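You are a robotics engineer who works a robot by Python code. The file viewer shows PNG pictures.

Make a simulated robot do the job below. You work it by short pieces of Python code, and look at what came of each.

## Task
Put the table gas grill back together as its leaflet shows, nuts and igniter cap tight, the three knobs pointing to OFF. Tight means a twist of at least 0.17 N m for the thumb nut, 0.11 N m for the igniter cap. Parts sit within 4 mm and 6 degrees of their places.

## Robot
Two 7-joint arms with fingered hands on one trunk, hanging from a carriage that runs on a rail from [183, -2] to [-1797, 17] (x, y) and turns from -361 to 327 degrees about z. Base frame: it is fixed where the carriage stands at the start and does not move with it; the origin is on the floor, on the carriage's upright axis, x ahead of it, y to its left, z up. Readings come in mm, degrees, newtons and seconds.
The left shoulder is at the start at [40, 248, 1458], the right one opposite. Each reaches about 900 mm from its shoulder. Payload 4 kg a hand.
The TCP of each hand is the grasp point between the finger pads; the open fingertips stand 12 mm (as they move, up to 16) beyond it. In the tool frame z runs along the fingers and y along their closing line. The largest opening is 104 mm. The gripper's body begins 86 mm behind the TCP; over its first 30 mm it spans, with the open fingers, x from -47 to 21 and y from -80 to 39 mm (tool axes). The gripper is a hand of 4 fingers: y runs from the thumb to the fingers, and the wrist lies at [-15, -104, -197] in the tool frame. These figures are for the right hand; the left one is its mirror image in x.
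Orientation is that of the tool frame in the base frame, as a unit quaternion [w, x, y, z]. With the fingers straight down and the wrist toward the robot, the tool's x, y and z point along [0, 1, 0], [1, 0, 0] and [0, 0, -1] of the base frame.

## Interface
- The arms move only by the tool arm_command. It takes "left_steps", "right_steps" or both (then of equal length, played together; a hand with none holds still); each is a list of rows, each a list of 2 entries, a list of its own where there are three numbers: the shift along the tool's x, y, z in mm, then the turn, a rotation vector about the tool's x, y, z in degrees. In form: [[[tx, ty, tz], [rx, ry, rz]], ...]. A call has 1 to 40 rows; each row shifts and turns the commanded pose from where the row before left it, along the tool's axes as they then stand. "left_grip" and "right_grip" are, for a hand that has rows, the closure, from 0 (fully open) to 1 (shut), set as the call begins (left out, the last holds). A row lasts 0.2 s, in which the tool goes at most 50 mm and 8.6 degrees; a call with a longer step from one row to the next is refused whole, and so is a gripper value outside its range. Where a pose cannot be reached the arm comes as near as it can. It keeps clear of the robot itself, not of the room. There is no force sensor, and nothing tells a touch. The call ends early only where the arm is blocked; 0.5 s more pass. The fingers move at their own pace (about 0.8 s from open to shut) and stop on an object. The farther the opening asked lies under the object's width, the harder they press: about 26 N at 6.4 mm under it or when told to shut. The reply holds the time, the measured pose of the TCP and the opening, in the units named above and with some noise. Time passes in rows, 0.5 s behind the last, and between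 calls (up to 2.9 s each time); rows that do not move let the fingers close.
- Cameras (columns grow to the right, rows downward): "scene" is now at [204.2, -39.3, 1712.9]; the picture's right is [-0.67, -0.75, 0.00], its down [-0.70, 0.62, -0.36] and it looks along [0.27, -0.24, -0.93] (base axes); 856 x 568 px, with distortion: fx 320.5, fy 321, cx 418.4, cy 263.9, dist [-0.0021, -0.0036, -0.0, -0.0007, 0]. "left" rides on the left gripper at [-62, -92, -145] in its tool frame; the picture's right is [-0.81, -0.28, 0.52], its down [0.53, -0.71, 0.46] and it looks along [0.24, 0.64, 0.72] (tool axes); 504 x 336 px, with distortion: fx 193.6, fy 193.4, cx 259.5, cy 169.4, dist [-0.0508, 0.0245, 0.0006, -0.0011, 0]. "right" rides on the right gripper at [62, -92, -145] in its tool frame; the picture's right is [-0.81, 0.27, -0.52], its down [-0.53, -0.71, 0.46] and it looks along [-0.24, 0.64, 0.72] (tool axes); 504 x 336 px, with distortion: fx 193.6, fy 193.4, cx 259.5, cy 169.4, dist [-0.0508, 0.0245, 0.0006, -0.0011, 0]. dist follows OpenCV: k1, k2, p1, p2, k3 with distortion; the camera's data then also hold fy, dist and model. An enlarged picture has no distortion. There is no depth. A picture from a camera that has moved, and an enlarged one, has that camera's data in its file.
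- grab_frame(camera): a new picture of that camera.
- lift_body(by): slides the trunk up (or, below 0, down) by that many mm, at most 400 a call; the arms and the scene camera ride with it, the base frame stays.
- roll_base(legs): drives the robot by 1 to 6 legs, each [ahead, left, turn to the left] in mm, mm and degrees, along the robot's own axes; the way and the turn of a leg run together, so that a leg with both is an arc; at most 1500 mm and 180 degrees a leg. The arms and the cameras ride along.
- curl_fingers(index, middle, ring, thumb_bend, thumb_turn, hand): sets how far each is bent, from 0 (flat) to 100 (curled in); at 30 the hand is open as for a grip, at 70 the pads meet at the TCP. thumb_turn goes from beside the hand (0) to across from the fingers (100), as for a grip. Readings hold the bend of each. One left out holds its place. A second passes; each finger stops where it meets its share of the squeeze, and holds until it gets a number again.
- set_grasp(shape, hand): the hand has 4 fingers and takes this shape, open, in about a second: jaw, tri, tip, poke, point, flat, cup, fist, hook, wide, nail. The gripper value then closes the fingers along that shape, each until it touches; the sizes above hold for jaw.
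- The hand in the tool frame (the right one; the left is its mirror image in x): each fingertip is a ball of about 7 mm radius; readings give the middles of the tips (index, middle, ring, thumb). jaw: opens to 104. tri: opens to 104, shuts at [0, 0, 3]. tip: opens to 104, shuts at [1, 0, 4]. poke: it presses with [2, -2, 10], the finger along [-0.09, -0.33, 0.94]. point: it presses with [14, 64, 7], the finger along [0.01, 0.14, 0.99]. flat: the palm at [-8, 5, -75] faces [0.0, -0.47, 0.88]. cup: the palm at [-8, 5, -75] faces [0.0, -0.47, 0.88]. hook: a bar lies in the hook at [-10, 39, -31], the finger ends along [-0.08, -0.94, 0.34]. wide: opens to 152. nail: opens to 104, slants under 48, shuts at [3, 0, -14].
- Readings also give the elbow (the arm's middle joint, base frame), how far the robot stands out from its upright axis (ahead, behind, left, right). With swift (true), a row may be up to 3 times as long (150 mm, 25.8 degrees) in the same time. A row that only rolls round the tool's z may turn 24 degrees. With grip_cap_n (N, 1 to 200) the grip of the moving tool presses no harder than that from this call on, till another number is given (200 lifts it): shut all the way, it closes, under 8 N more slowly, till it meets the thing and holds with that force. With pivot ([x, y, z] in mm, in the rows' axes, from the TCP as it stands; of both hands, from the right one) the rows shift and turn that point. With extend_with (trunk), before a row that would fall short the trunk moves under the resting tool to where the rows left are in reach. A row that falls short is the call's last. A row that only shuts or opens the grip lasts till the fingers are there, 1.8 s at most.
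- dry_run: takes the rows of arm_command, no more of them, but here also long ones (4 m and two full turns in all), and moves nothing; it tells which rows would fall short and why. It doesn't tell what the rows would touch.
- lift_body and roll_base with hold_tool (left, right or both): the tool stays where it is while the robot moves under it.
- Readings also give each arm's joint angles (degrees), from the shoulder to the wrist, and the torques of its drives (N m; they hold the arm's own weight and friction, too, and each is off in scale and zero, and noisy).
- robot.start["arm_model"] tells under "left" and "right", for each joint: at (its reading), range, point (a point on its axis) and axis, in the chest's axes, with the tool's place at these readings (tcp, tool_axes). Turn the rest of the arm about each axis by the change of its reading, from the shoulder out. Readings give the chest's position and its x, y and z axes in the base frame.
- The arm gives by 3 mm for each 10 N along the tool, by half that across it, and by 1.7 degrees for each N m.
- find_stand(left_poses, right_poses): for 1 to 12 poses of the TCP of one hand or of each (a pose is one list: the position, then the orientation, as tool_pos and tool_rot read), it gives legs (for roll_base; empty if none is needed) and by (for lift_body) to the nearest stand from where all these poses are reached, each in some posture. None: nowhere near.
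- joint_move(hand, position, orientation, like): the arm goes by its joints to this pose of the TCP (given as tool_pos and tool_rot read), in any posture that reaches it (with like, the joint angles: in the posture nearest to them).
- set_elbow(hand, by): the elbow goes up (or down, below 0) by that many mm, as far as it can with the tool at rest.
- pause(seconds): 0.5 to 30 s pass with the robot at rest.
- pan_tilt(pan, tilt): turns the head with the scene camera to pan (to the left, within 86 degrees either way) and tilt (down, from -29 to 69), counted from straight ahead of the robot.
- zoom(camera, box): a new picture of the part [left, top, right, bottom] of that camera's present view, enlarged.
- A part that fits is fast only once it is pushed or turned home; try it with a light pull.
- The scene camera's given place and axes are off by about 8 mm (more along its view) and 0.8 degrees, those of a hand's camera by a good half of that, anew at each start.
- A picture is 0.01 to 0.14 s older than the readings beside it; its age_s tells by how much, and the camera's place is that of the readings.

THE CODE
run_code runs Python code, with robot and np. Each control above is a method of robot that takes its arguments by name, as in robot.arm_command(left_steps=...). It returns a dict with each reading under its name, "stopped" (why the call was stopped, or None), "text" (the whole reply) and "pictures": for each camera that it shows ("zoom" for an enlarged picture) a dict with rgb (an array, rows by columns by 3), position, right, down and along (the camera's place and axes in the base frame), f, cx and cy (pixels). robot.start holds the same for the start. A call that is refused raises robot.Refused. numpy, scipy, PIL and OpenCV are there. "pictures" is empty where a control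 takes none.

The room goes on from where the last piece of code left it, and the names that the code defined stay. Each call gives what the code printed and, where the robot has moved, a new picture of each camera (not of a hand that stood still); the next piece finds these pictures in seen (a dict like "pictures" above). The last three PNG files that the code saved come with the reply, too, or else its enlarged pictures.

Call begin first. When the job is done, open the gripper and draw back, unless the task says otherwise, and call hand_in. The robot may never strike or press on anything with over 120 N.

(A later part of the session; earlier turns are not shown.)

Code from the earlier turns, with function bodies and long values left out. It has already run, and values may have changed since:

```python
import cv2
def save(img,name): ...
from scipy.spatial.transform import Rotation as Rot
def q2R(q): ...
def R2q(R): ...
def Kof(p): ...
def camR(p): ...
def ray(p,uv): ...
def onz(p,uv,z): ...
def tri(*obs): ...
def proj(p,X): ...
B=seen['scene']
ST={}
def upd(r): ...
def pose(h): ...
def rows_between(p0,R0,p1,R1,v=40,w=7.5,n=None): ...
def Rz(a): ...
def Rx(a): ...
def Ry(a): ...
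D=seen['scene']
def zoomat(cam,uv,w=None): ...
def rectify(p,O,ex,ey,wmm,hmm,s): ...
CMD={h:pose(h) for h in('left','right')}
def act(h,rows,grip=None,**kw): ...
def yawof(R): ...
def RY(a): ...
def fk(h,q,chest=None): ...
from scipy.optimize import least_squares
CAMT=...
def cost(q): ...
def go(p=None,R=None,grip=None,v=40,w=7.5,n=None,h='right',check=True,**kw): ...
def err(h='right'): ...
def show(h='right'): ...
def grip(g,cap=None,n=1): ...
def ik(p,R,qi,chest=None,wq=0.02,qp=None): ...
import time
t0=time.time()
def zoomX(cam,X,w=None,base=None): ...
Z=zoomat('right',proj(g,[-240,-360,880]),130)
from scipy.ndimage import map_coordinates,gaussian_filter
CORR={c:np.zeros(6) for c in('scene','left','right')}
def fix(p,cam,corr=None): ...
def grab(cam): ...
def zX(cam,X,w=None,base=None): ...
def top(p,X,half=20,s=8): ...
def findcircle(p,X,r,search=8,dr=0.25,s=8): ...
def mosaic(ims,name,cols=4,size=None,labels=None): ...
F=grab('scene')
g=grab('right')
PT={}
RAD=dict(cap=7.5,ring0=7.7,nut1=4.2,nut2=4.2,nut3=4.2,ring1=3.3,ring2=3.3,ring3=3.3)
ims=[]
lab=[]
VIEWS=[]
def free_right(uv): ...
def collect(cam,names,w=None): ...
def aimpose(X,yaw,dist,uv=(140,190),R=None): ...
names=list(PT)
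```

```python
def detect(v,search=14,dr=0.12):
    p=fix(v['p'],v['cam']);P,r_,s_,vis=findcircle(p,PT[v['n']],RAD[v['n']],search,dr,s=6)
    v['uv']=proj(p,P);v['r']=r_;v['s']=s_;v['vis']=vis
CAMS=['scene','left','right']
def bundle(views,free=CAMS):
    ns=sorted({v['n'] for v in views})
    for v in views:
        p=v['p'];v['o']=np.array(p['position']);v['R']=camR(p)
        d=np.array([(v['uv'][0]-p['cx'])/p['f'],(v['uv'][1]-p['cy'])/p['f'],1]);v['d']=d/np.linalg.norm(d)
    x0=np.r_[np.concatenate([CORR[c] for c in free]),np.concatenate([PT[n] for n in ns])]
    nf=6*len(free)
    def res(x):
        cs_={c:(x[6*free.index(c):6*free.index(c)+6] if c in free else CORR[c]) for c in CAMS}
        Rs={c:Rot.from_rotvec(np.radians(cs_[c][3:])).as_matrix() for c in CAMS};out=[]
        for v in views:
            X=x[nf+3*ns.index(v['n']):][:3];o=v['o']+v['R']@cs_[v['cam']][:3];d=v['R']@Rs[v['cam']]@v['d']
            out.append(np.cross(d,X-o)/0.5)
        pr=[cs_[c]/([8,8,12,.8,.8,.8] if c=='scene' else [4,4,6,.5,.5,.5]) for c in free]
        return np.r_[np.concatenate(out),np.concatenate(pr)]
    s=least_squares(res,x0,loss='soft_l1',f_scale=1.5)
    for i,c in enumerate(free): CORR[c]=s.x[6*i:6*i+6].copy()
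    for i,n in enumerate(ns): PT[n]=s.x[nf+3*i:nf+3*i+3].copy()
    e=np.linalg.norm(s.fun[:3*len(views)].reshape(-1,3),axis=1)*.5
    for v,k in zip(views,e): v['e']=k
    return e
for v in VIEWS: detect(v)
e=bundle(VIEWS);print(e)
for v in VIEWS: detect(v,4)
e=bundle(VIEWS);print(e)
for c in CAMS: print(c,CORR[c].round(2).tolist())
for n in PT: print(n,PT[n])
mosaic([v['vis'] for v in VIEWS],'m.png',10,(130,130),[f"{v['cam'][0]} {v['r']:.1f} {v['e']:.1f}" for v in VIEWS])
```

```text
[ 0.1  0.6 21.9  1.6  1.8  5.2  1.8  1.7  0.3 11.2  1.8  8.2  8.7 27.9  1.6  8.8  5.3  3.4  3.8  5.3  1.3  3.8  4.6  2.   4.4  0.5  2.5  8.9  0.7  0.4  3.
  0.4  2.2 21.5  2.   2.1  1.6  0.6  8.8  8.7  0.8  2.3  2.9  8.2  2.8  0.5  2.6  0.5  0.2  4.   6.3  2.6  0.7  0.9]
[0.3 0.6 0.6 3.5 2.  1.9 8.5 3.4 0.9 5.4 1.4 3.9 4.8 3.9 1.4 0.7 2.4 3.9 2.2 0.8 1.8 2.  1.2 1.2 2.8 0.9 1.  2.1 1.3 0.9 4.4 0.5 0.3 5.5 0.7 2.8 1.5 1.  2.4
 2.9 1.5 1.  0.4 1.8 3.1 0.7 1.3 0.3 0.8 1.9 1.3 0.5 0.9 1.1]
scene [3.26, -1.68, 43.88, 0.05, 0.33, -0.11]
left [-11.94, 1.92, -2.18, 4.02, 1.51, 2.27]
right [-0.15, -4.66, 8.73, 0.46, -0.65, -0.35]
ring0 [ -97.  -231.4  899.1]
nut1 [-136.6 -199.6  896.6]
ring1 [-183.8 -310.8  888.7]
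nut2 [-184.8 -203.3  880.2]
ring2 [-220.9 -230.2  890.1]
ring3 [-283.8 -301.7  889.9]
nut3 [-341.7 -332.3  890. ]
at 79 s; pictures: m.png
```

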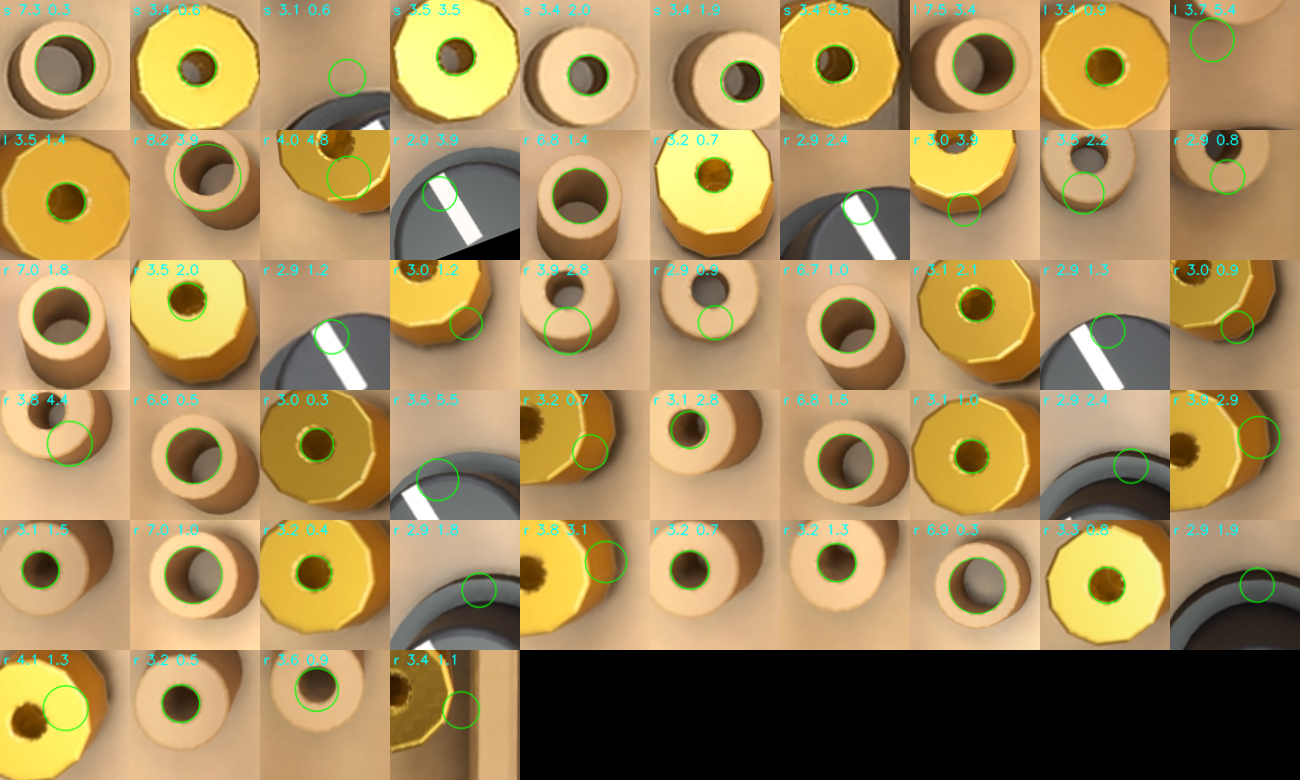

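```python
def findhole(p,X,r,search=8,dr=0.12,s=6,sign=1):
    half=int(search+r*(1+dr)+5);im=top(p,X,half,s).astype(float)
    g=gaussian_filter(im[...,:2].mean(-1),1.2);gy,gx=np.gradient(g)
    th=np.linspace(0,2*np.pi,48,endpoint=False);co,si=np.cos(th),np.sin(th)
    def sc(cx,cy,rr):
        xs=cx[...,None]+rr*s*co;ys=cy[...,None]+rr*s*si
        v=sign*(map_coordinates(gx,[ys,xs],order=1)*co+map_coordinates(gy,[ys,xs],order=1)*si)
        return (np.sign(v)*np.abs(v)**0.4).mean(-1)
    c0=half*s;best=(-99,)
    a=np.arange(-search*s,search*s+1,1.5);CX,CY=np.meshgrid(c0+a,c0+a)
    for rr in np.arange(r*(1-dr),r*(1+dr)+1e-6,0.2):
        m=sc(CX,CY,rr);i=np.unravel_index(m.argmax(),m.shape)
        if m[i]>best[0]:best=(m[i],CX[i],CY[i],rr)
    a=np.arange(-1.5,1.6,.3);CX,CY=np.meshgrid(best[1]+a,best[2]+a)
    for rr in best[3]+np.arange(-.15,.16,.05):
        m=sc(CX,CY,rr);i=np.unravel_index(m.argmax(),m.shape)
        if m[i]>best[0]:best=(m[i],CX[i],CY[i],rr)
    P=np.array(X,float)+[half-best[2]/s,half-best[1]/s,0]
    vis=np.ascontiguousarray(im.astype(np.uint8));cv2.circle(vis,(int(best[1]*16),int(best[2]*16)),int(best[3]*s*16),(0,255,0),1,cv2.LINE_AA,4)
    return P,best[3],best[0],vis
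def detect(v,search=14,dr=0.12):
    p=fix(v['p'],v['cam']);P,r_,s_,vis=findhole(p,PT[v['n']],RAD[v['n']],search,dr)
    v['uv']=proj(p,P);v['r']=r_;v['s']=s_;v['vis']=vis
for c in CAMS: CORR[c]=np.zeros(6)
for n,f in [('ring0',(500,328.5)),('nut1',(489.5,343.5)),('ring1',(528.5,352.5)),('nut2',(491.5,361.5)),('ring2',(504.5,377)),('ring3',(535.5,403)),('nut3',(546,428))]:
    PT[n]=onz(F,f,890)
RAD.update(nut1=3.3,nut2=3.3,nut3=3.3,ring0=7.3,ring1=3.3,ring2=3.3,ring3=3.3)
for v in VIEWS: detect(v,20)
e=bundle(VIEWS);print(e)
for v in VIEWS: detect(v,5)
e=bundle(VIEWS);print(e)
for c in CAMS: print(c,CORR[c].round(2).tolist())
for n in PT: print(n,PT[n])
mosaic([v['vis'] for v in VIEWS],'m.png',10,(130,130),[f"{v['cam'][0]} {v['r']:.1f} {v['e']:.1f}" for v in VIEWS])
```

```text
[ 0.7  0.3  1.6  0.8  1.1  0.2 12.1  0.2  0.1  0.2  0.2  0.3  0.5  0.2  0.9  1.   1.7  1.2  2.2  5.   0.2  0.3  0.5  0.3  0.7  0.9  1.2  1.3  1.   1.4  1.3
  0.1  0.1  0.2  0.3  0.7  1.1  0.8  0.8  0.4  0.6  0.1  0.2  0.4  0.3  0.4  1.   0.3  0.2  0.7  0.1  8.1 20.9  1.2]
[0.6 0.3 0.9 0.4 1.2 0.2 2.  0.1 0.1 0.1 0.1 0.1 0.1 0.1 0.8 1.  1.3 1.2 1.4 3.1 0.3 0.3 0.2 0.3 0.2 1.  1.2 1.3 1.2 1.4 1.3 0.1 0.1 0.2 0.2 0.2 1.  0.8 0.9
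 0.6 0.4 0.1 0.3 0.3 0.3 0.4 1.  0.3 0.2 0.1 0.1 0.1 0.7 0.9]
scene [-0.51, -14.26, 0.88, -0.09, -0.67, -0.59]
left [-0.26, -0.7, 0.75, 0.07, 0.03, -0.09]
right [2.8, 2.05, -1.53, 0.29, -0.21, -0.09]
ring0 [ -89.7 -228.8  879.2]
nut1 [-132.8 -194.9  878.9]
ring1 [-155.8 -303.8  877. ]
nut2 [-180.8 -195.9  879. ]
ring2 [-221.7 -228.9  876.7]
ring3 [-288.7 -301.9  889.7]
nut3 [-341.8 -334.5  905.4]
at 79 s; pictures: m.png
```

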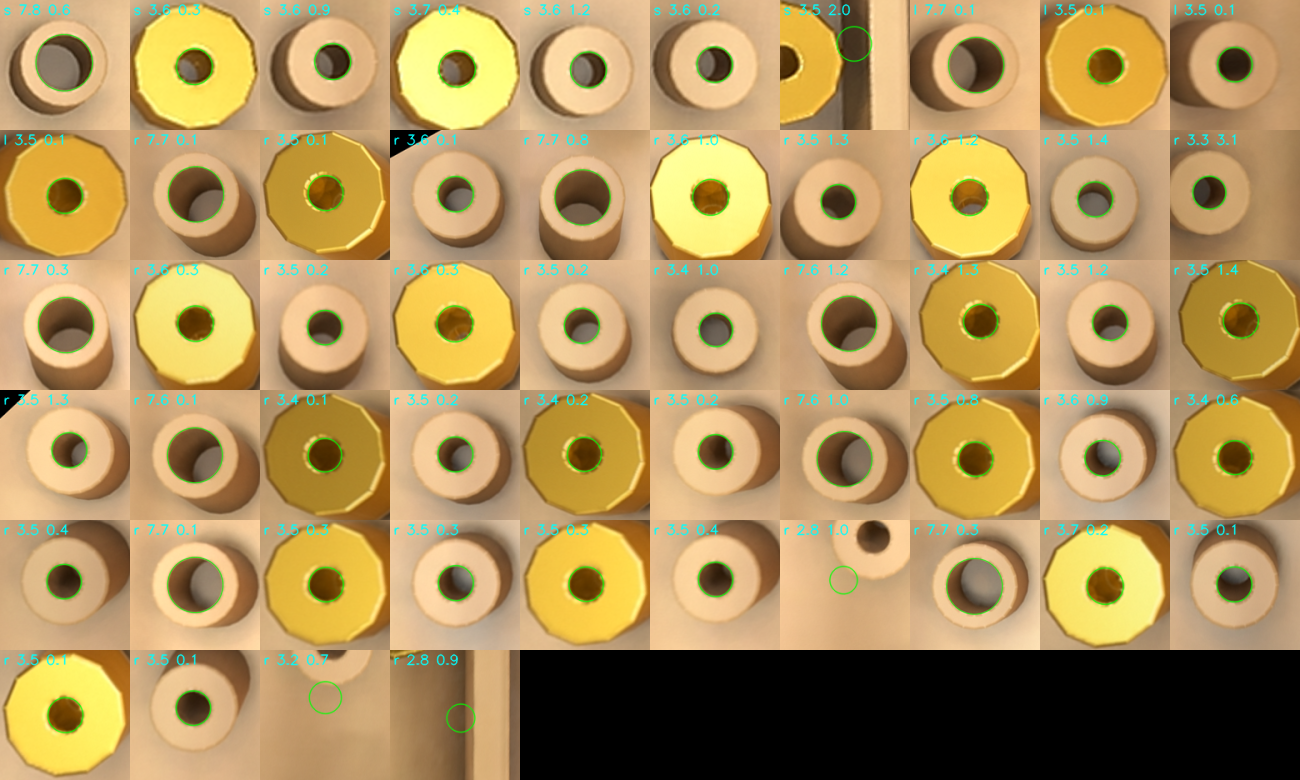

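```python
F2=fix(F['raw'],'scene')
PT['ring3']=onz(F2,(535.5,403),877);PT['nut3']=onz(F2,(546,428),879)
for v in VIEWS:
    if v['n'] in('ring3','nut3'): detect(v,6)
e=bundle(VIEWS);print(e)
for c in CAMS: print(c,CORR[c].round(2).tolist())
for n in PT: print(n,PT[n])
for i in range(8):
    upd(robot.pause(seconds=0.5));b=grab('right');z=zX('right',PT['ring0'],base=b);P,*_=findhole(z,PT['ring0'],7.7,4,0.03)
    sb=grab('scene');zs=zX('scene',PT['nut2'],base=sb);Ps,*_=findhole(zs,PT['nut2'],3.6,4,0.03)
    print(ST['right_tool_pos'],ST['right_tool_rot'],b['position'],(P-PT['ring0']).round(1),((proj(z,P)-[z['cx'],z['cy']])/z['f']*300).round(2).tolist(),sb['position'],Ps-PT['nut2'],ST['chest position'])
```

```text
[0.1 0.1 0.2 0.2 0.1 0.2 0.1 0.  0.1 0.1 0.  0.1 0.1 0.1 0.9 1.1 1.1 1.2 1.2 0.8 0.1 0.3 0.  0.2 0.2 0.5 1.1 1.2 1.3 1.3 1.3 0.2 0.1 0.3 0.2 0.1 0.9 0.8 0.9
 0.7 0.5 0.2 0.3 0.3 0.3 0.2 0.2 0.1 0.1 0.2 0.3 0.2 0.3 0.1]
scene [-0.8, -2.67, 7.65, 0.62, -0.39, -0.19]
left [0.14, -1.28, 0.67, 0.17, 0.02, -0.03]
right [3.7, 1.28, -2.82, 0.29, -0.21, -0.06]
ring0 [ -89.9 -228.9  881.3]
nut1 [-132.8 -195.   880.9]
ring1 [-155.9 -303.7  878.6]
nut2 [-180.7 -195.8  880.9]
ring2 [-221.7 -228.7  878.4]
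ring3 [-288.2 -303.5  877.9]
nut3 [-346.4 -323.6  880.5]
[-73.9, -196.7, 1016.7] [0.001, -0.342, 0.94, 0.001] [ -58.6 -307.  1165.1] [-0.   0.2  0. ] [-116.28, 99.19] [-258.6    3.3 1807.7] [-0.1  0.2  0. ] [-483.1, 3.7, 1558.2]
[-74.0, -196.7, 1016.7] [0.001, -0.342, 0.94, 0.001] [ -58.6 -307.1 1165.1] [-0.   0.1  0. ] [-116.27, 99.19] [-258.6    3.3 1807.7] [-0.1  0.3  0. ] [-483.1, 3.7, 1558.2]
[-73.9, -196.7, 1016.7] [0.001, -0.342, 0.94, 0.001] [ -58.6 -307.1 1165.2] [-0.1  0.1  0. ] [-116.32, 99.17] [-258.6    3.3 1807.7] [-0.1  0.3  0. ] [-483.1, 3.7, 1558.2]
[-73.9, -196.7, 1016.7] [0.001, -0.342, 0.94, 0.001] [ -58.6 -307.1 1165.2] [-0.   0.1  0. ] [-116.3, 99.22] [-258.6    3.3 1807.7] [-0.1  0.2  0. ] [-483.1, 3.7, 1558.2]
[-73.9, -196.7, 1016.7] [0.001, -0.342, 0.94, 0.001] [ -58.6 -307.1 1165.2] [-0.1  0.1  0. ] [-116.31, 99.16] [-258.6    3.3 1807.7] [-0.1  0.2  0. ] [-483.1, 3.7, 1558.2]
[-73.9, -196.7, 1016.7] [0.001, -0.342, 0.94, 0.001] [ -58.6 -307.1 1165.2] [-0.1  0.1  0. ] [-116.32, 99.17] [-258.6    3.3 1807.7] [-0.1  0.2  0. ] [-483.1, 3.7, 1558.2]
[-73.9, -196.7, 1016.7] [0.001, -0.342, 0.94, 0.001] [ -58.6 -307.1 1165.2] [-0.1  0.1  0. ] [-116.32, 99.17] [-258.6    3.3 1807.7] [-0.1  0.2  0. ] [-483.1, 3.7, 1558.2]
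[-73.9, -196.7, 1016.7] [0.001, -0.342, 0.94, 0.001] [ -58.6 -307.1 1165.2] [-0.1  0.1  0. ] [-116.32, 99.17] [-258.6    3.3 1807.7] [-0.1  0.3  0. ] [-483.1, 3.7, 1558.2]
at 83 s; pictures: scene, 216_zoom.png, 219_zoom.png, 221_zoom.png
```

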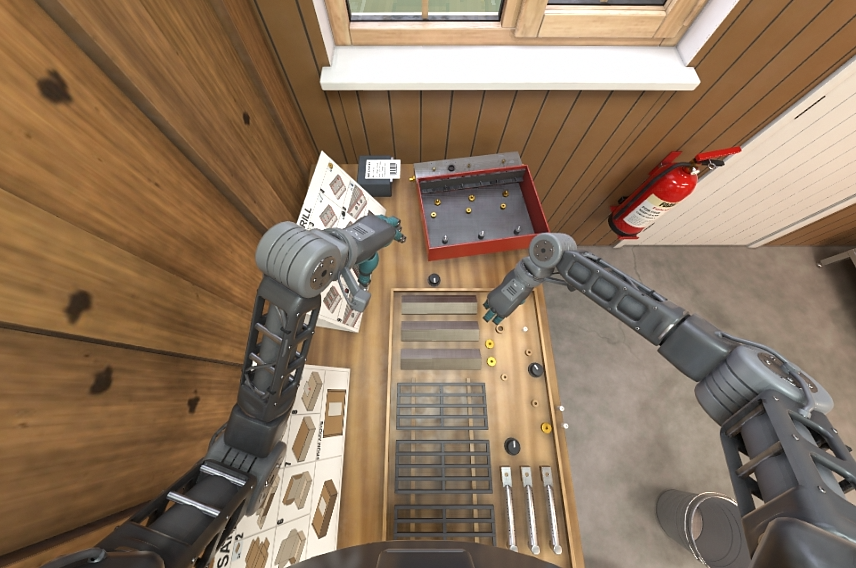

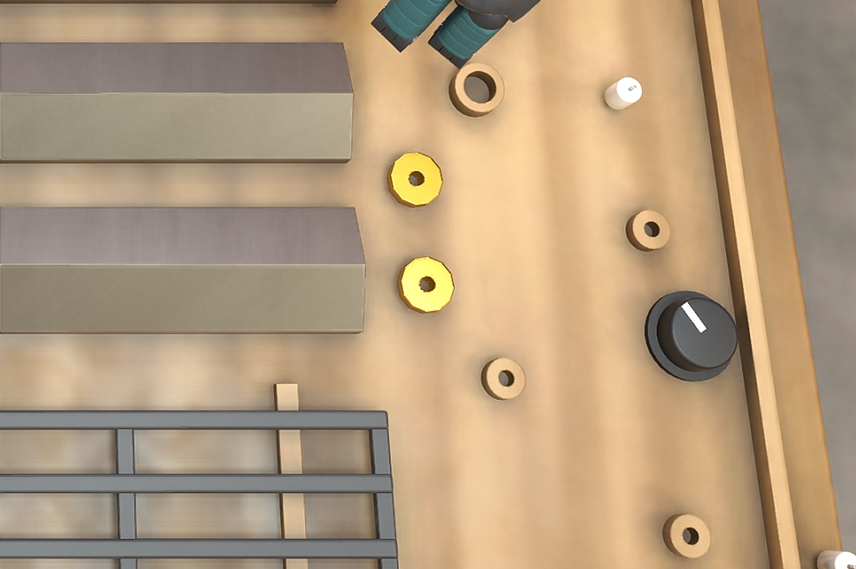

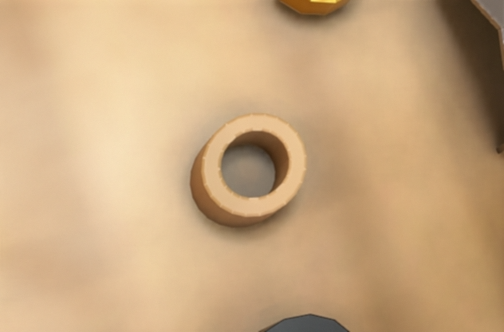

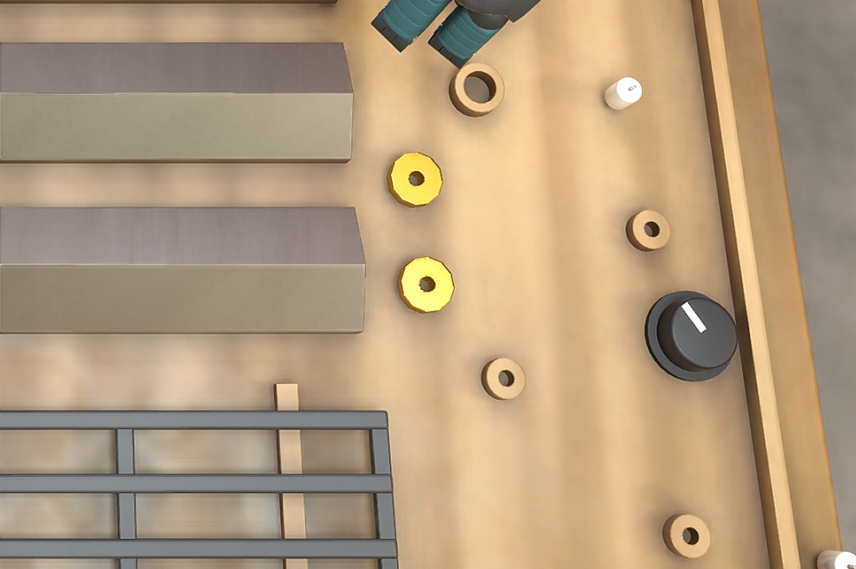

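```python
def roll_to(x,hold=None):
    p0,R0=CMD['right'];c0=np.array(ST['chest position']);A0=np.array(ST['chest axes']).T
    hd=np.degrees(np.arctan2(A0[1,0],A0[0,0]))
    r=upd(robot.roll_base(legs=[[x-c0[0],0,-hd if abs(hd)>0.8 else 0]]))
    if r['stopped']: print('ROLL STOPPED',r['stopped'])
    c1=np.array(ST['chest position']);A1=np.array(ST['chest axes']).T
    h0=np.degrees(np.arctan2(A0[1,0],A0[0,0]));h1=np.degrees(np.arctan2(A1[1,0],A1[0,0]));dR=Rz(h1-h0)
    CMD['right']=(np.r_[(c1+dR@(p0-c0))[:2],p0[2]],dR@R0)
    print('base',c1,'hd %.2f'%h1,ST['stands out']);return r
go([-80,-300,1100],RY(20))
roll_to(-180);show()
F=grab('scene')
Z=zX('scene',[290,-170,890],260,F);save(Z['rgb'],'a.png');ZG=Z
Z=zX('scene',[440,-150,930],200,F);save(Z['rgb'],'b.png');ZP=Z
```

```text
base [-185.2    1.3 1557.9] hd -0.65 [526.0, 94.0, 337.0, 633.0]
t 88.4 pos [ 217.9 -305.1 1101.4] yaw 19.8 err [ 0.9 -1.5  1.4] [-0.09, 0.07, -0.04] open 18.4 q [6.6, 75.1, -46.4, 120.0, 28.5, -34.4, 41.8] elb [-119.6, -554.0, 1454.7]
at 88 s; pictures: scene, right, left, a.png, b.png
```

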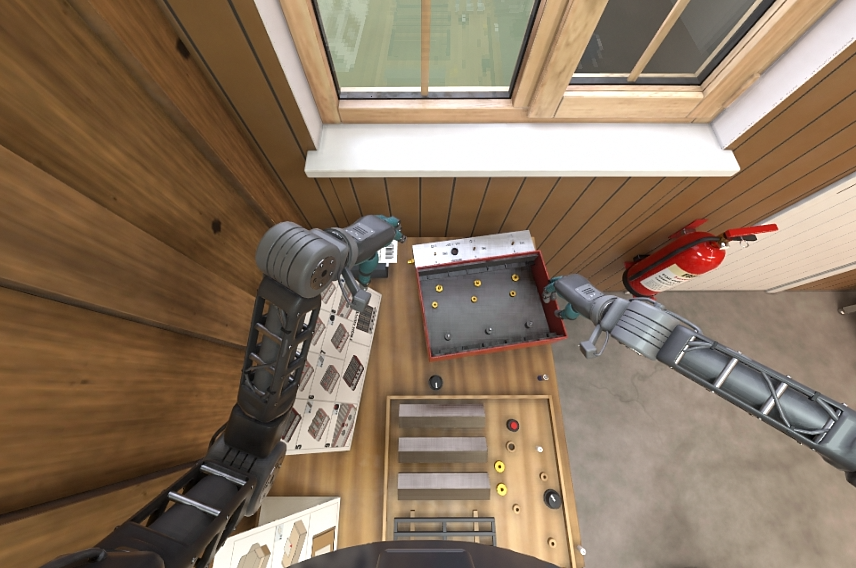

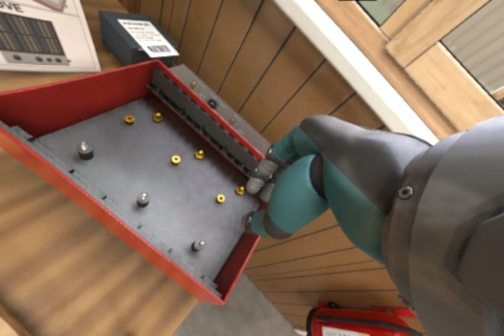

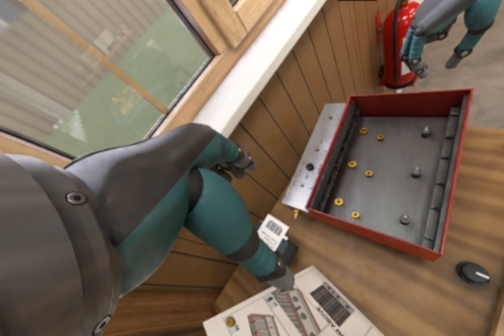

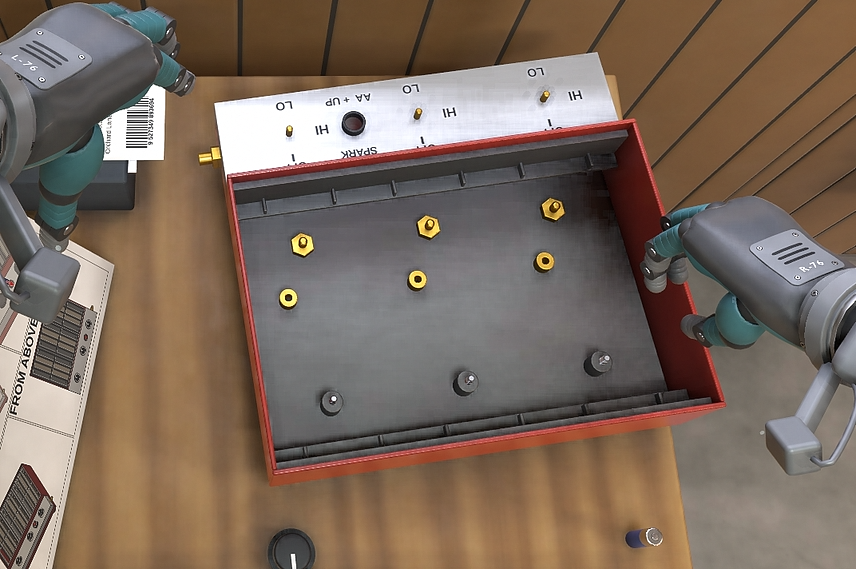

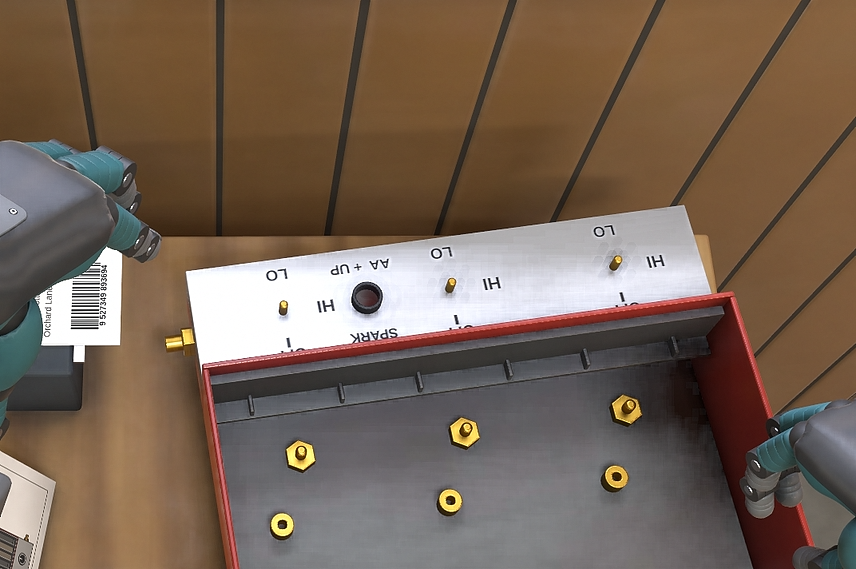

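```python
L=grab('left');g=grab('right')
for n,a,b,c in [('s1',(288,298),(355,215),(129,119)),('s2',(416.5,280),(369,173),(175,159)),('s3',(545,261),(380.5,137),(221,198))]:
    PT[n],e=tri((ZG,a),(L,b),(g,c));RAD[n]=3.4;print(n,PT[n],e)
n0=len(VIEWS);ns=['s1','s2','s3']
print(collect('scene',ns),collect('left',ns),collect('right',ns))
GV=[]
for yw,dist,X in[(0,330,[290,-150,890]),(60,330,[290,-150,890]),(110,320,[290,-170,890]),(-40,340,[290,-150,890])]:
    p,R=aimpose(X,yw,dist,uv=(150,170));print(p)
    p[2]=max(p[2],1020)
    go(p,R);upd(robot.pause(seconds=0.5));show();print(collect('right',ns))
    b=grab('right');GV.append(dict(b=b,z=zX('right',X,260,b)))
for v in VIEWS[n0:]: detect(v,6)
e=bundle(VIEWS);print(e[n0:])
for c in CAMS: print(c,CORR[c].round(2).tolist())
for n in PT: print(n,PT[n])
mosaic([v['vis'] for v in VIEWS[n0:]],'m.png',7,(150,150),[f"{v['cam'][0]} {v['r']:.1f} {v['e']:.1f}" for v in VIEWS[n0:]])
mosaic([v['z']['rgb'] for v in GV],'a.png',2)
```

```text
s1 [274.8 -44.9 902.6] [0.3 0.3 0.1]
s2 [ 288.9 -159.1  907.5] [1.  0.9 0.4]
s3 [ 305.7 -273.5  907.1] [0.4 0.7 1.1]
['s1', 's2', 's3'] ['s1', 's2', 's3'] ['s1', 's2', 's3']
[ 240.9 -273.4 1036.9]
t 90.5 pos [ 244.  -276.8 1038.5] yaw 0.0 err [ 3.1 -3.4  1.6] [0.08, 0.08, 0.0] open 18.4 q [3.0, 55.3, -43.5, 111.1, 8.6, -49.5, 59.4] elb [-115.8, -500.7, 1356.0]
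['s1', 's2', 's3']
[ 372.3 -254.2 1036.9]
t 93.1 pos [ 373.6 -258.3 1038.6] yaw 59.9 err [ 1.3 -4.1  1.7] [-0.19, 0.17, -0.13] open 18.4 q [41.6, 44.4, -65.5, 70.3, 94.2, -42.2, -55.7] elb [27.3, -456.7, 1379.0]
['s1', 's2', 's3']
[ 419.5 -170.5 1028.1]
Traceback (most recent call last):
  File "code28", line 11, in <module>
    go(p,R);upd(robot.pause(seconds=0.5));show();print(collect('right',ns))
    ~~^^^^^
  File "code18", line 12, in go
    raise RuntimeError('dry run: '+t)
RuntimeError: dry run: right hand would fall short: row 6, 7 (row 6: the arm is stretched; short by 5.0 mm and 2.0 degrees; the last pose is in reach with the trunk moved by -50.0 mm; with extend_with the robot looks for a place from which the rows are in reach)
right fingertips at the last pose, as now bent (base frame): [[406.0, -158.0, 1024.0], [423.0, -152.0, 1024.0], [447.0, -170.0, 1084.0], [427.0, -189.0, 1025.0]]
at 93 s; pictures: scene, right, 257_zoom.png, 258_zoom.png, 260_zoom.png
```

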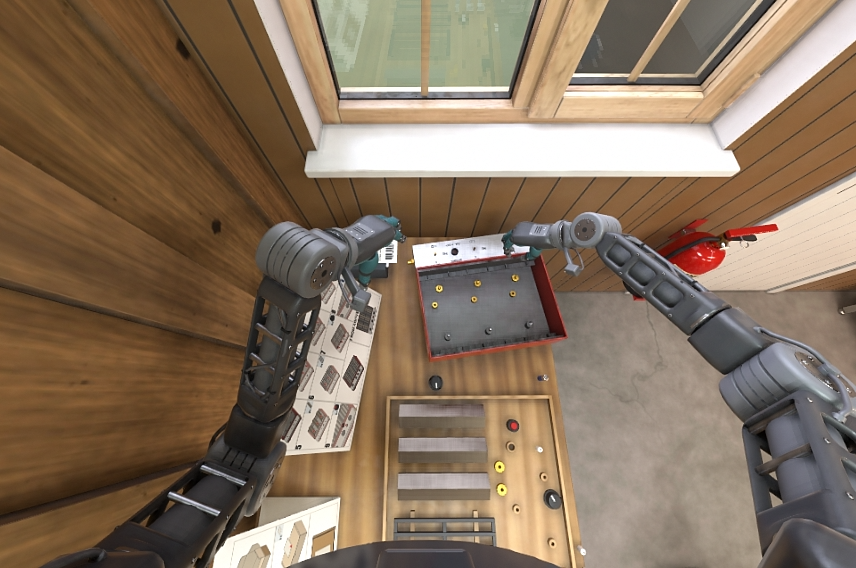

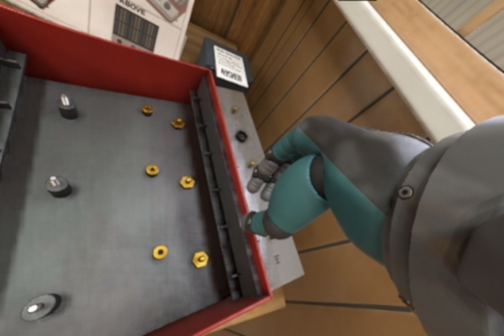

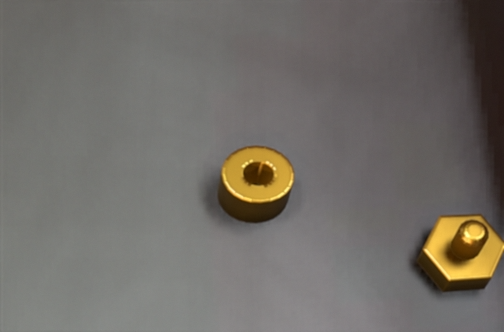

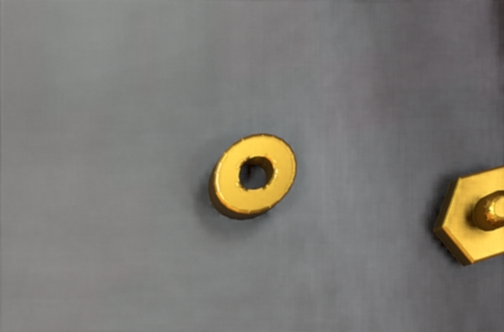

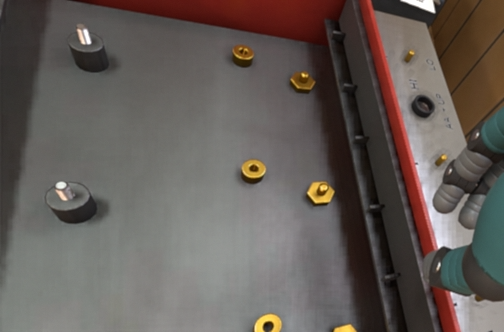

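```python
def sync(): CMD['right']=pose('right')
def guard(p,R):
    w=p+R@[-15,-104,-197];c=p+R@[62,-92,-145]
    assert w[0]<455 and c[0]<490 and p[0]<470,('sill guard',w,c,p)
def mv(p=None,R=None,tol=0.4,it=3,**kw):
    p=CMD['right'][0] if p is None else np.array(p,float);R=CMD['right'][1] if R is None else R
    guard(p,R);sync();go(p,R,**kw)
    for i in range(it):
        e=err()
        if np.linalg.norm(e[0])<tol and np.linalg.norm(e[1])<0.3: break
        sync();go(p,R)
    return err()
for yw,dist,X in[(-40,340,[290,-150,890])]:
    p,R=aimpose(X,yw,dist,uv=(150,170));print(p)
    p[2]=max(p[2],1020)
    print(mv(p,R));upd(robot.pause(seconds=0.5));show();print(collect('right',ns))
    b=grab('right');GV.append(dict(b=b,z=zX('right',X,260,b)))
for v in VIEWS[n0:]: detect(v,6)
e=bundle(VIEWS);print(e[n0:])
for c in CAMS: print(c,CORR[c].round(2).tolist())
for n in PT: print(n,PT[n])
mosaic([v['vis'] for v in VIEWS[n0:]],'m.png',6,(150,150),[f"{v['cam'][0]} {v['r']:.1f} {v['e']:.1f}" for v in VIEWS[n0:]])
mosaic([v['z']['rgb'] for v in GV],'a.png',2)
```

```text
[ 168.6 -211.7 1045.8]
(array([-0.1, -0.8, -0.2]), array([-0.3,  0. , -0.1]))
t 98.4 pos [ 168.5 -212.3 1045.6] yaw -40.1 err [-0.1 -0.6 -0.2] [-0.26, 0.01, -0.1] open 18.4 q [-2.4, 37.8, -47.8, 118.4, -14.7, -90.1, 94.2] elb [-138.5, -428.3, 1288.4]
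['s1', 's2', 's3']
[0.4 0.2 0.4 0.3 0.2 0.3 0.6 0.5 0.6 1.1 1.2 1.2 0.9 0.6 0.4 1.2 1.2 1.5]
scene [-1.02, -0.02, 8.44, 0.78, -0.33, -0.11]
left [-2.01, -1.54, 2.21, 0.02, 0.25, -0.11]
right [3.58, 1.44, -2.1, 0.21, -0.25, 0.05]
ring0 [ -89.8 -229.1  880.6]
nut1 [-132.6 -195.   880.4]
ring1 [-156.  -303.7  878.2]
nut2 [-180.5 -195.9  880.4]
ring2 [-221.5 -228.6  877.9]
ring3 [-288.1 -303.2  877.5]
nut3 [-346.2 -323.1  880.3]
s1 [274.8 -45.3 904.8]
s2 [ 290.7 -160.   905. ]
s3 [ 306.7 -274.6  905. ]
at 98 s; pictures: scene, right, m.png, a.png
```

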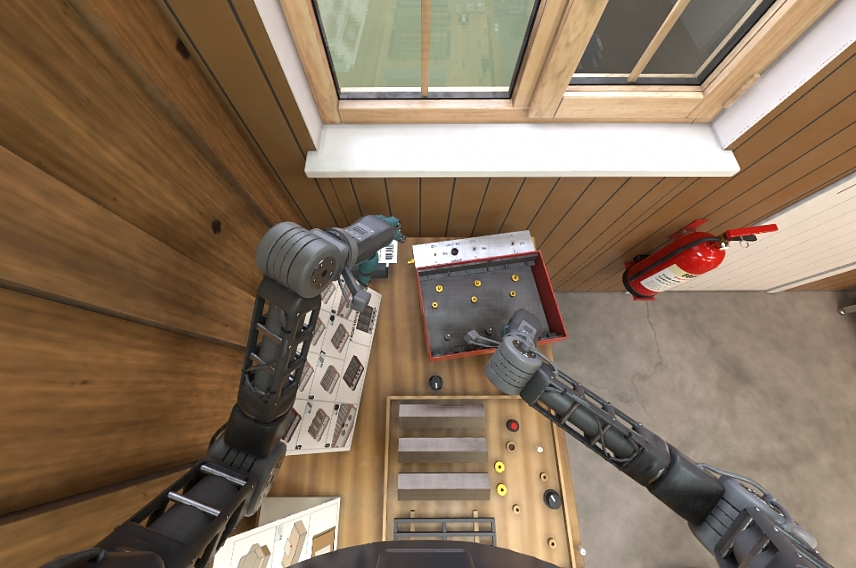

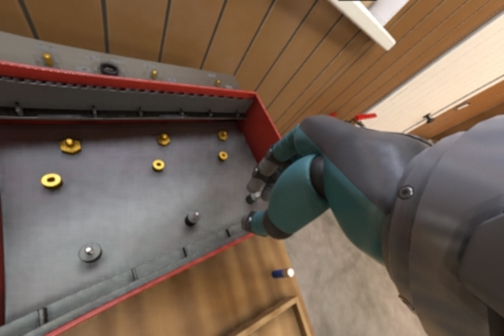

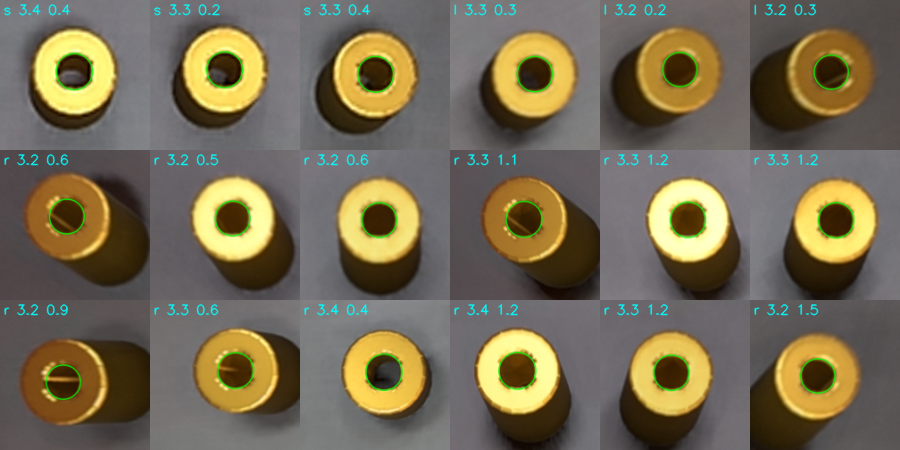

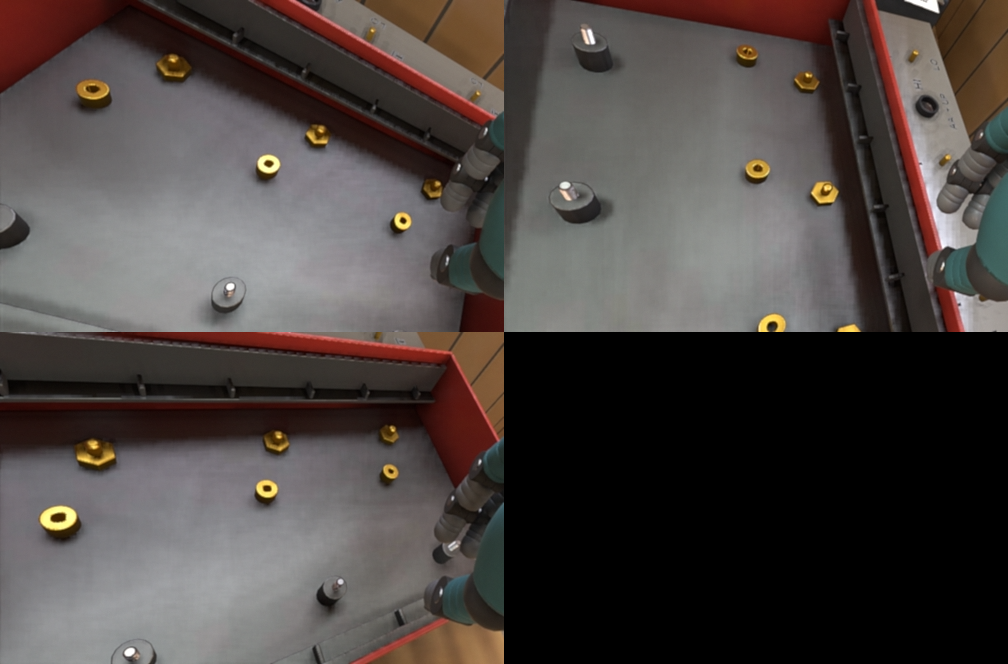

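```python
GA=7.92;GO=np.array([290.7,-160,0]);GU=Rz(GA)[:,0];GV_=Rz(GA)[:,1]
def G(u,v,z): return GO+u*GU+v*GV_+[0,0,z]
def toG(X): d=np.array(X)-GO;return np.array([d@GU,d@GV_,X[2]])
mv([200,-330,1080],RY(20),it=0)
roll_to(-640);sync()
p,R=aimpose([-330,-370,885],70,260,uv=(150,90));print(p)
p[2]=max(p[2],930)
mv([p[0],p[1],1000],R,it=0);mv(p,R);show()
g=grab('right');F=grab('scene')
ims=[]
EL={'el1':onz(F,proj(F,[-308,-371,890]),890),'el2':onz(F,proj(F,[-351,-375,890]),890)}
EZ={}
for n in EL:
    EZ[n]=zX('right',EL[n],base=g);ims.append(EZ[n]['rgb'])
mosaic(ims,'a.png',2,(756,504))
ZS=zX('scene',[-330,-370,885],base=F);save(ZS['rgb'],'b.png')
```

```text
base [-647.1    6.2 1556.9] hd -0.46 [526.0, 94.0, 337.0, 636.0]
[-210.8 -493.7  916.1]
t 108.6 pos [-210.9 -493.5  930. ] yaw 70.0 err [-0.1  0.2  0. ] [-0.23, 0.04, -0.04] open 18.4 q [31.9, 42.5, -52.4, 25.7, 120.2, -64.0, -120.4] elb [-461.0, -445.0, 1351.4]
at 109 s; pictures: scene, right, left, a.png, b.png
```

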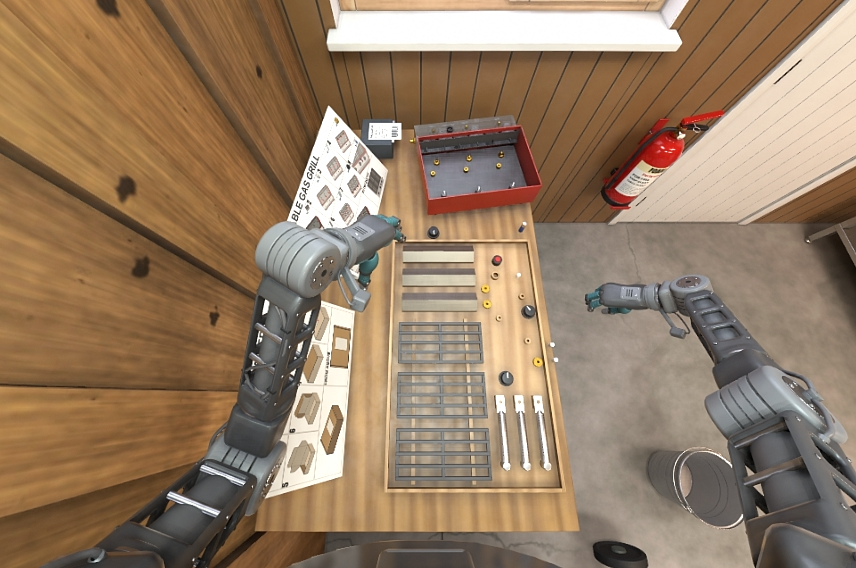

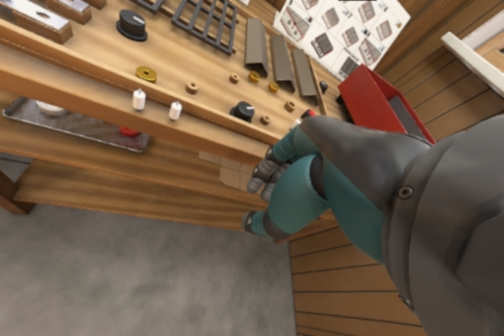

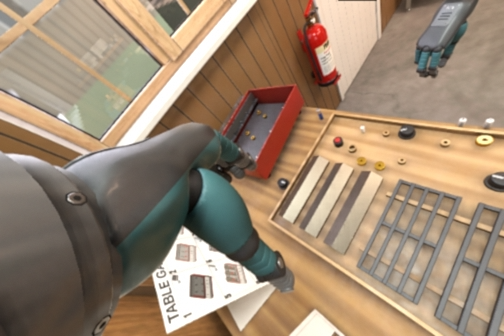

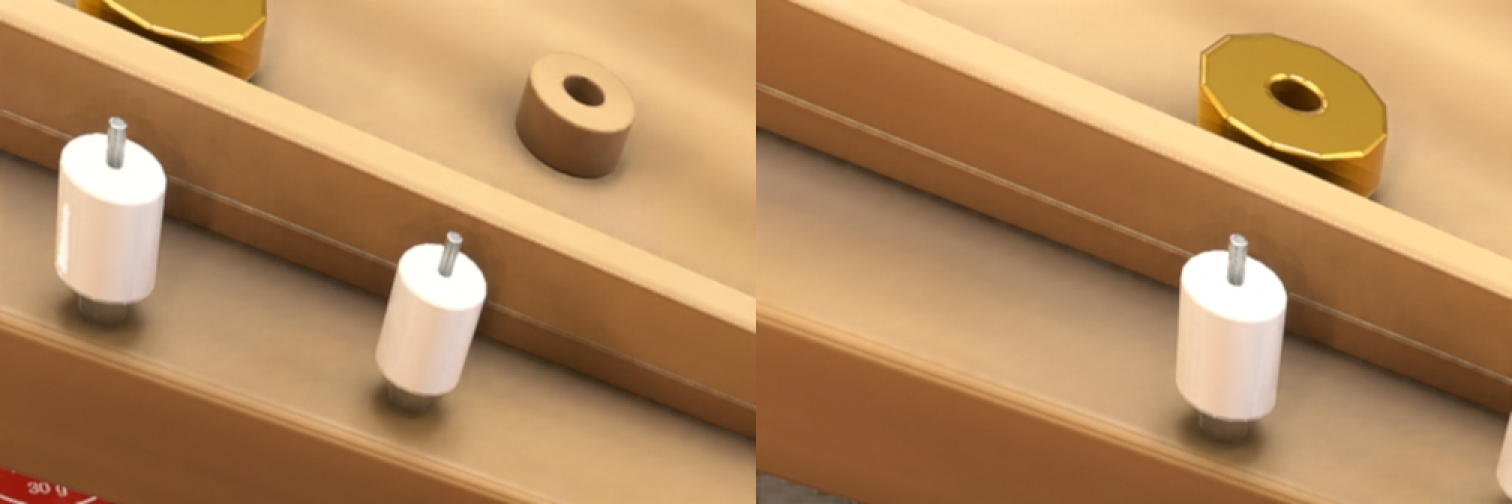

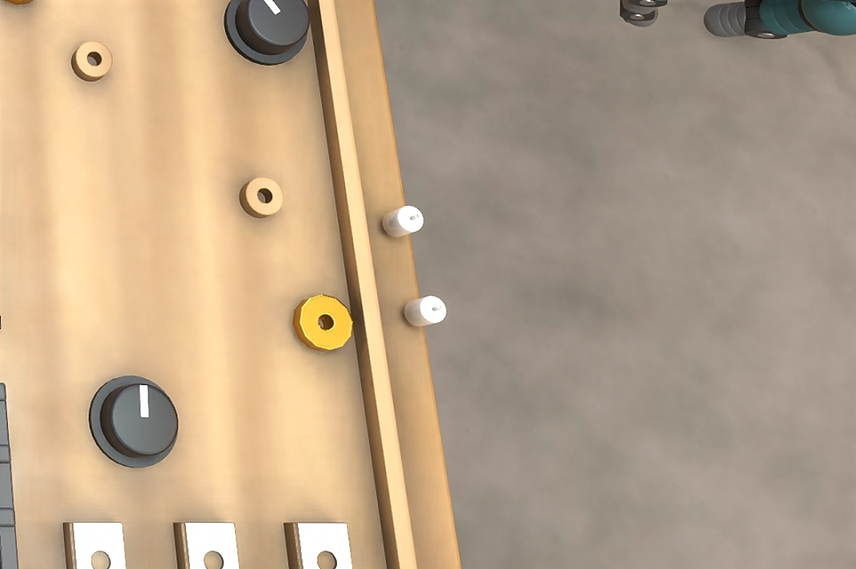

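```python
def onaxis(p,uv,X,d=np.array([0,0,1.])):
    o,v=ray(p,uv);A_=np.array([d,-v]).T;t=np.linalg.lstsq(A_,o-X,rcond=None)[0];P=X+t[0]*d
    return P,np.linalg.norm(o+t[1]*v-P)
T2,e=tri((EZ['el2'],(320,188)),(ZS,(433,310)));print(T2,e)
T1,e=tri((EZ['el1'],(298,181.5)),(ZS,(410.5,218)));print(T1,e)
for n,uv in[('tip',(321.3,159)),('bodybot',(312.5,255)),('pegbot',(312,281))]: print(n,*onaxis(EZ['el2'],uv,T2))
def circ(X,r,R=np.eye(3),n=40):
    t=np.linspace(0,2*np.pi,n);return np.array(X)+r*(np.cos(t)[:,None]*R[:,0]+np.sin(t)[:,None]*R[:,1])
def over(p,curves,sc=2,crop=None,col=(0,255,0)):
    im=cv2.resize(np.ascontiguousarray(p['rgb']),None,fx=sc,fy=sc,interpolation=cv2.INTER_CUBIC)
    for c in curves:
        uv=(np.atleast_2d(proj(p,c))+.5)*sc-.5
        if len(uv)==1: cv2.drawMarker(im,tuple(int(round(k)) for k in uv[0]),col,0,8,1)
        else: cv2.polylines(im,[np.int32(uv*16)],False,col,1,cv2.LINE_AA,4)
    if crop is not None:
        X,h=crop;c=proj(p,X)*sc;im=cv2.getRectSubPix(im,(2*h,2*h),(float(round(c[0]))-.5,float(round(c[1]))-.5))
    return im
def elmodel(T,R=np.eye(3)):
    z=R[:,2];return [circ(T,6,R),circ(T-20*z,6,R),circ(T-28*z,3,R),circ(T+7*z,1,R)]
mosaic([over(EZ['el2'],elmodel(T2),3,(T2-[0,0,12],250)),over(EZ['el1'],elmodel(T1),3,(T1-[0,0,12],250)),over(ZS,elmodel(T1)+elmodel(T2),3,((T1+T2)/2,250))],'m.png',3)
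```

```text
[-341.3 -370.3  886.1] [0.7 0.7]
[-299.9 -366.6  886.5] [0.5 0.5]
tip [-341.3 -370.3  893.6] 0.577360503427382
bodybot [-341.3 -370.3  866.9] 0.3131485150197561
pegbot [-341.3 -370.3  858.9] 0.5730431597207727
at 109 s; pictures: m.png
```

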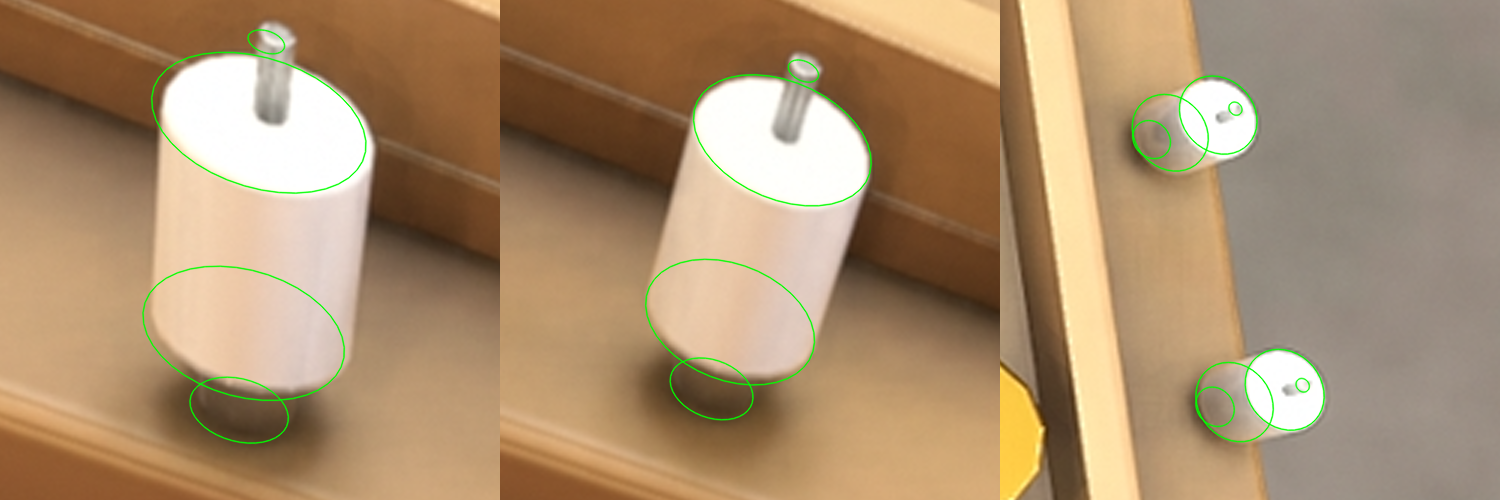

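```python
mv([-200,-450,1000],RY(0),it=0)
upd(robot.set_grasp(shape='tip',hand='right'));grip(0.74,cap=6,n=3);upd(robot.pause(seconds=1))
show();print(ST['right_fingertips'])
def tipsW():
    p,R=pose('right');return np.array(ST['right_fingertips'])@R.T+p
def ballcurves(p,X,r=7):
    o=np.array(p['position']);d=X-o;d/=np.linalg.norm(d);a=np.cross(d,[0.3,0.5,0.8]);a/=np.linalg.norm(a)
    return circ(X,r,np.array([a,np.cross(d,a),d]).T)
ims=[]
for cam in('right','scene','left'):
    P0=pose('right')[0];z=zX(cam,P0+[0,0,8]);tw=tipsW()
    sc={'right':1.6,'scene':3,'left':4}[cam]
    ims.append(over(z,[ballcurves(z,tw[0]),ballcurves(z,tw[3]),[P0]],sc,(P0+[0,0,8],260)))
mosaic(ims,'m.png',3)
```

```text
t 115.6 pos [-199.1 -452.5 1000.2] yaw 0.3 err [ 0.9 -2.5  0.2] [0.08, 0.08, 0.32] open 25.5 q [2.7, 65.2, -40.6, 89.1, 32.4, -22.7, 40.2] elb [-579.9, -526.3, 1404.8]
[[0.0, 19.8, 4.1], [-9.1, -3.9, -47.0], [-25.0, -7.0, -55.3], [0.0, -21.6, 3.1]]
at 116 s; pictures: scene, right, m.png
```

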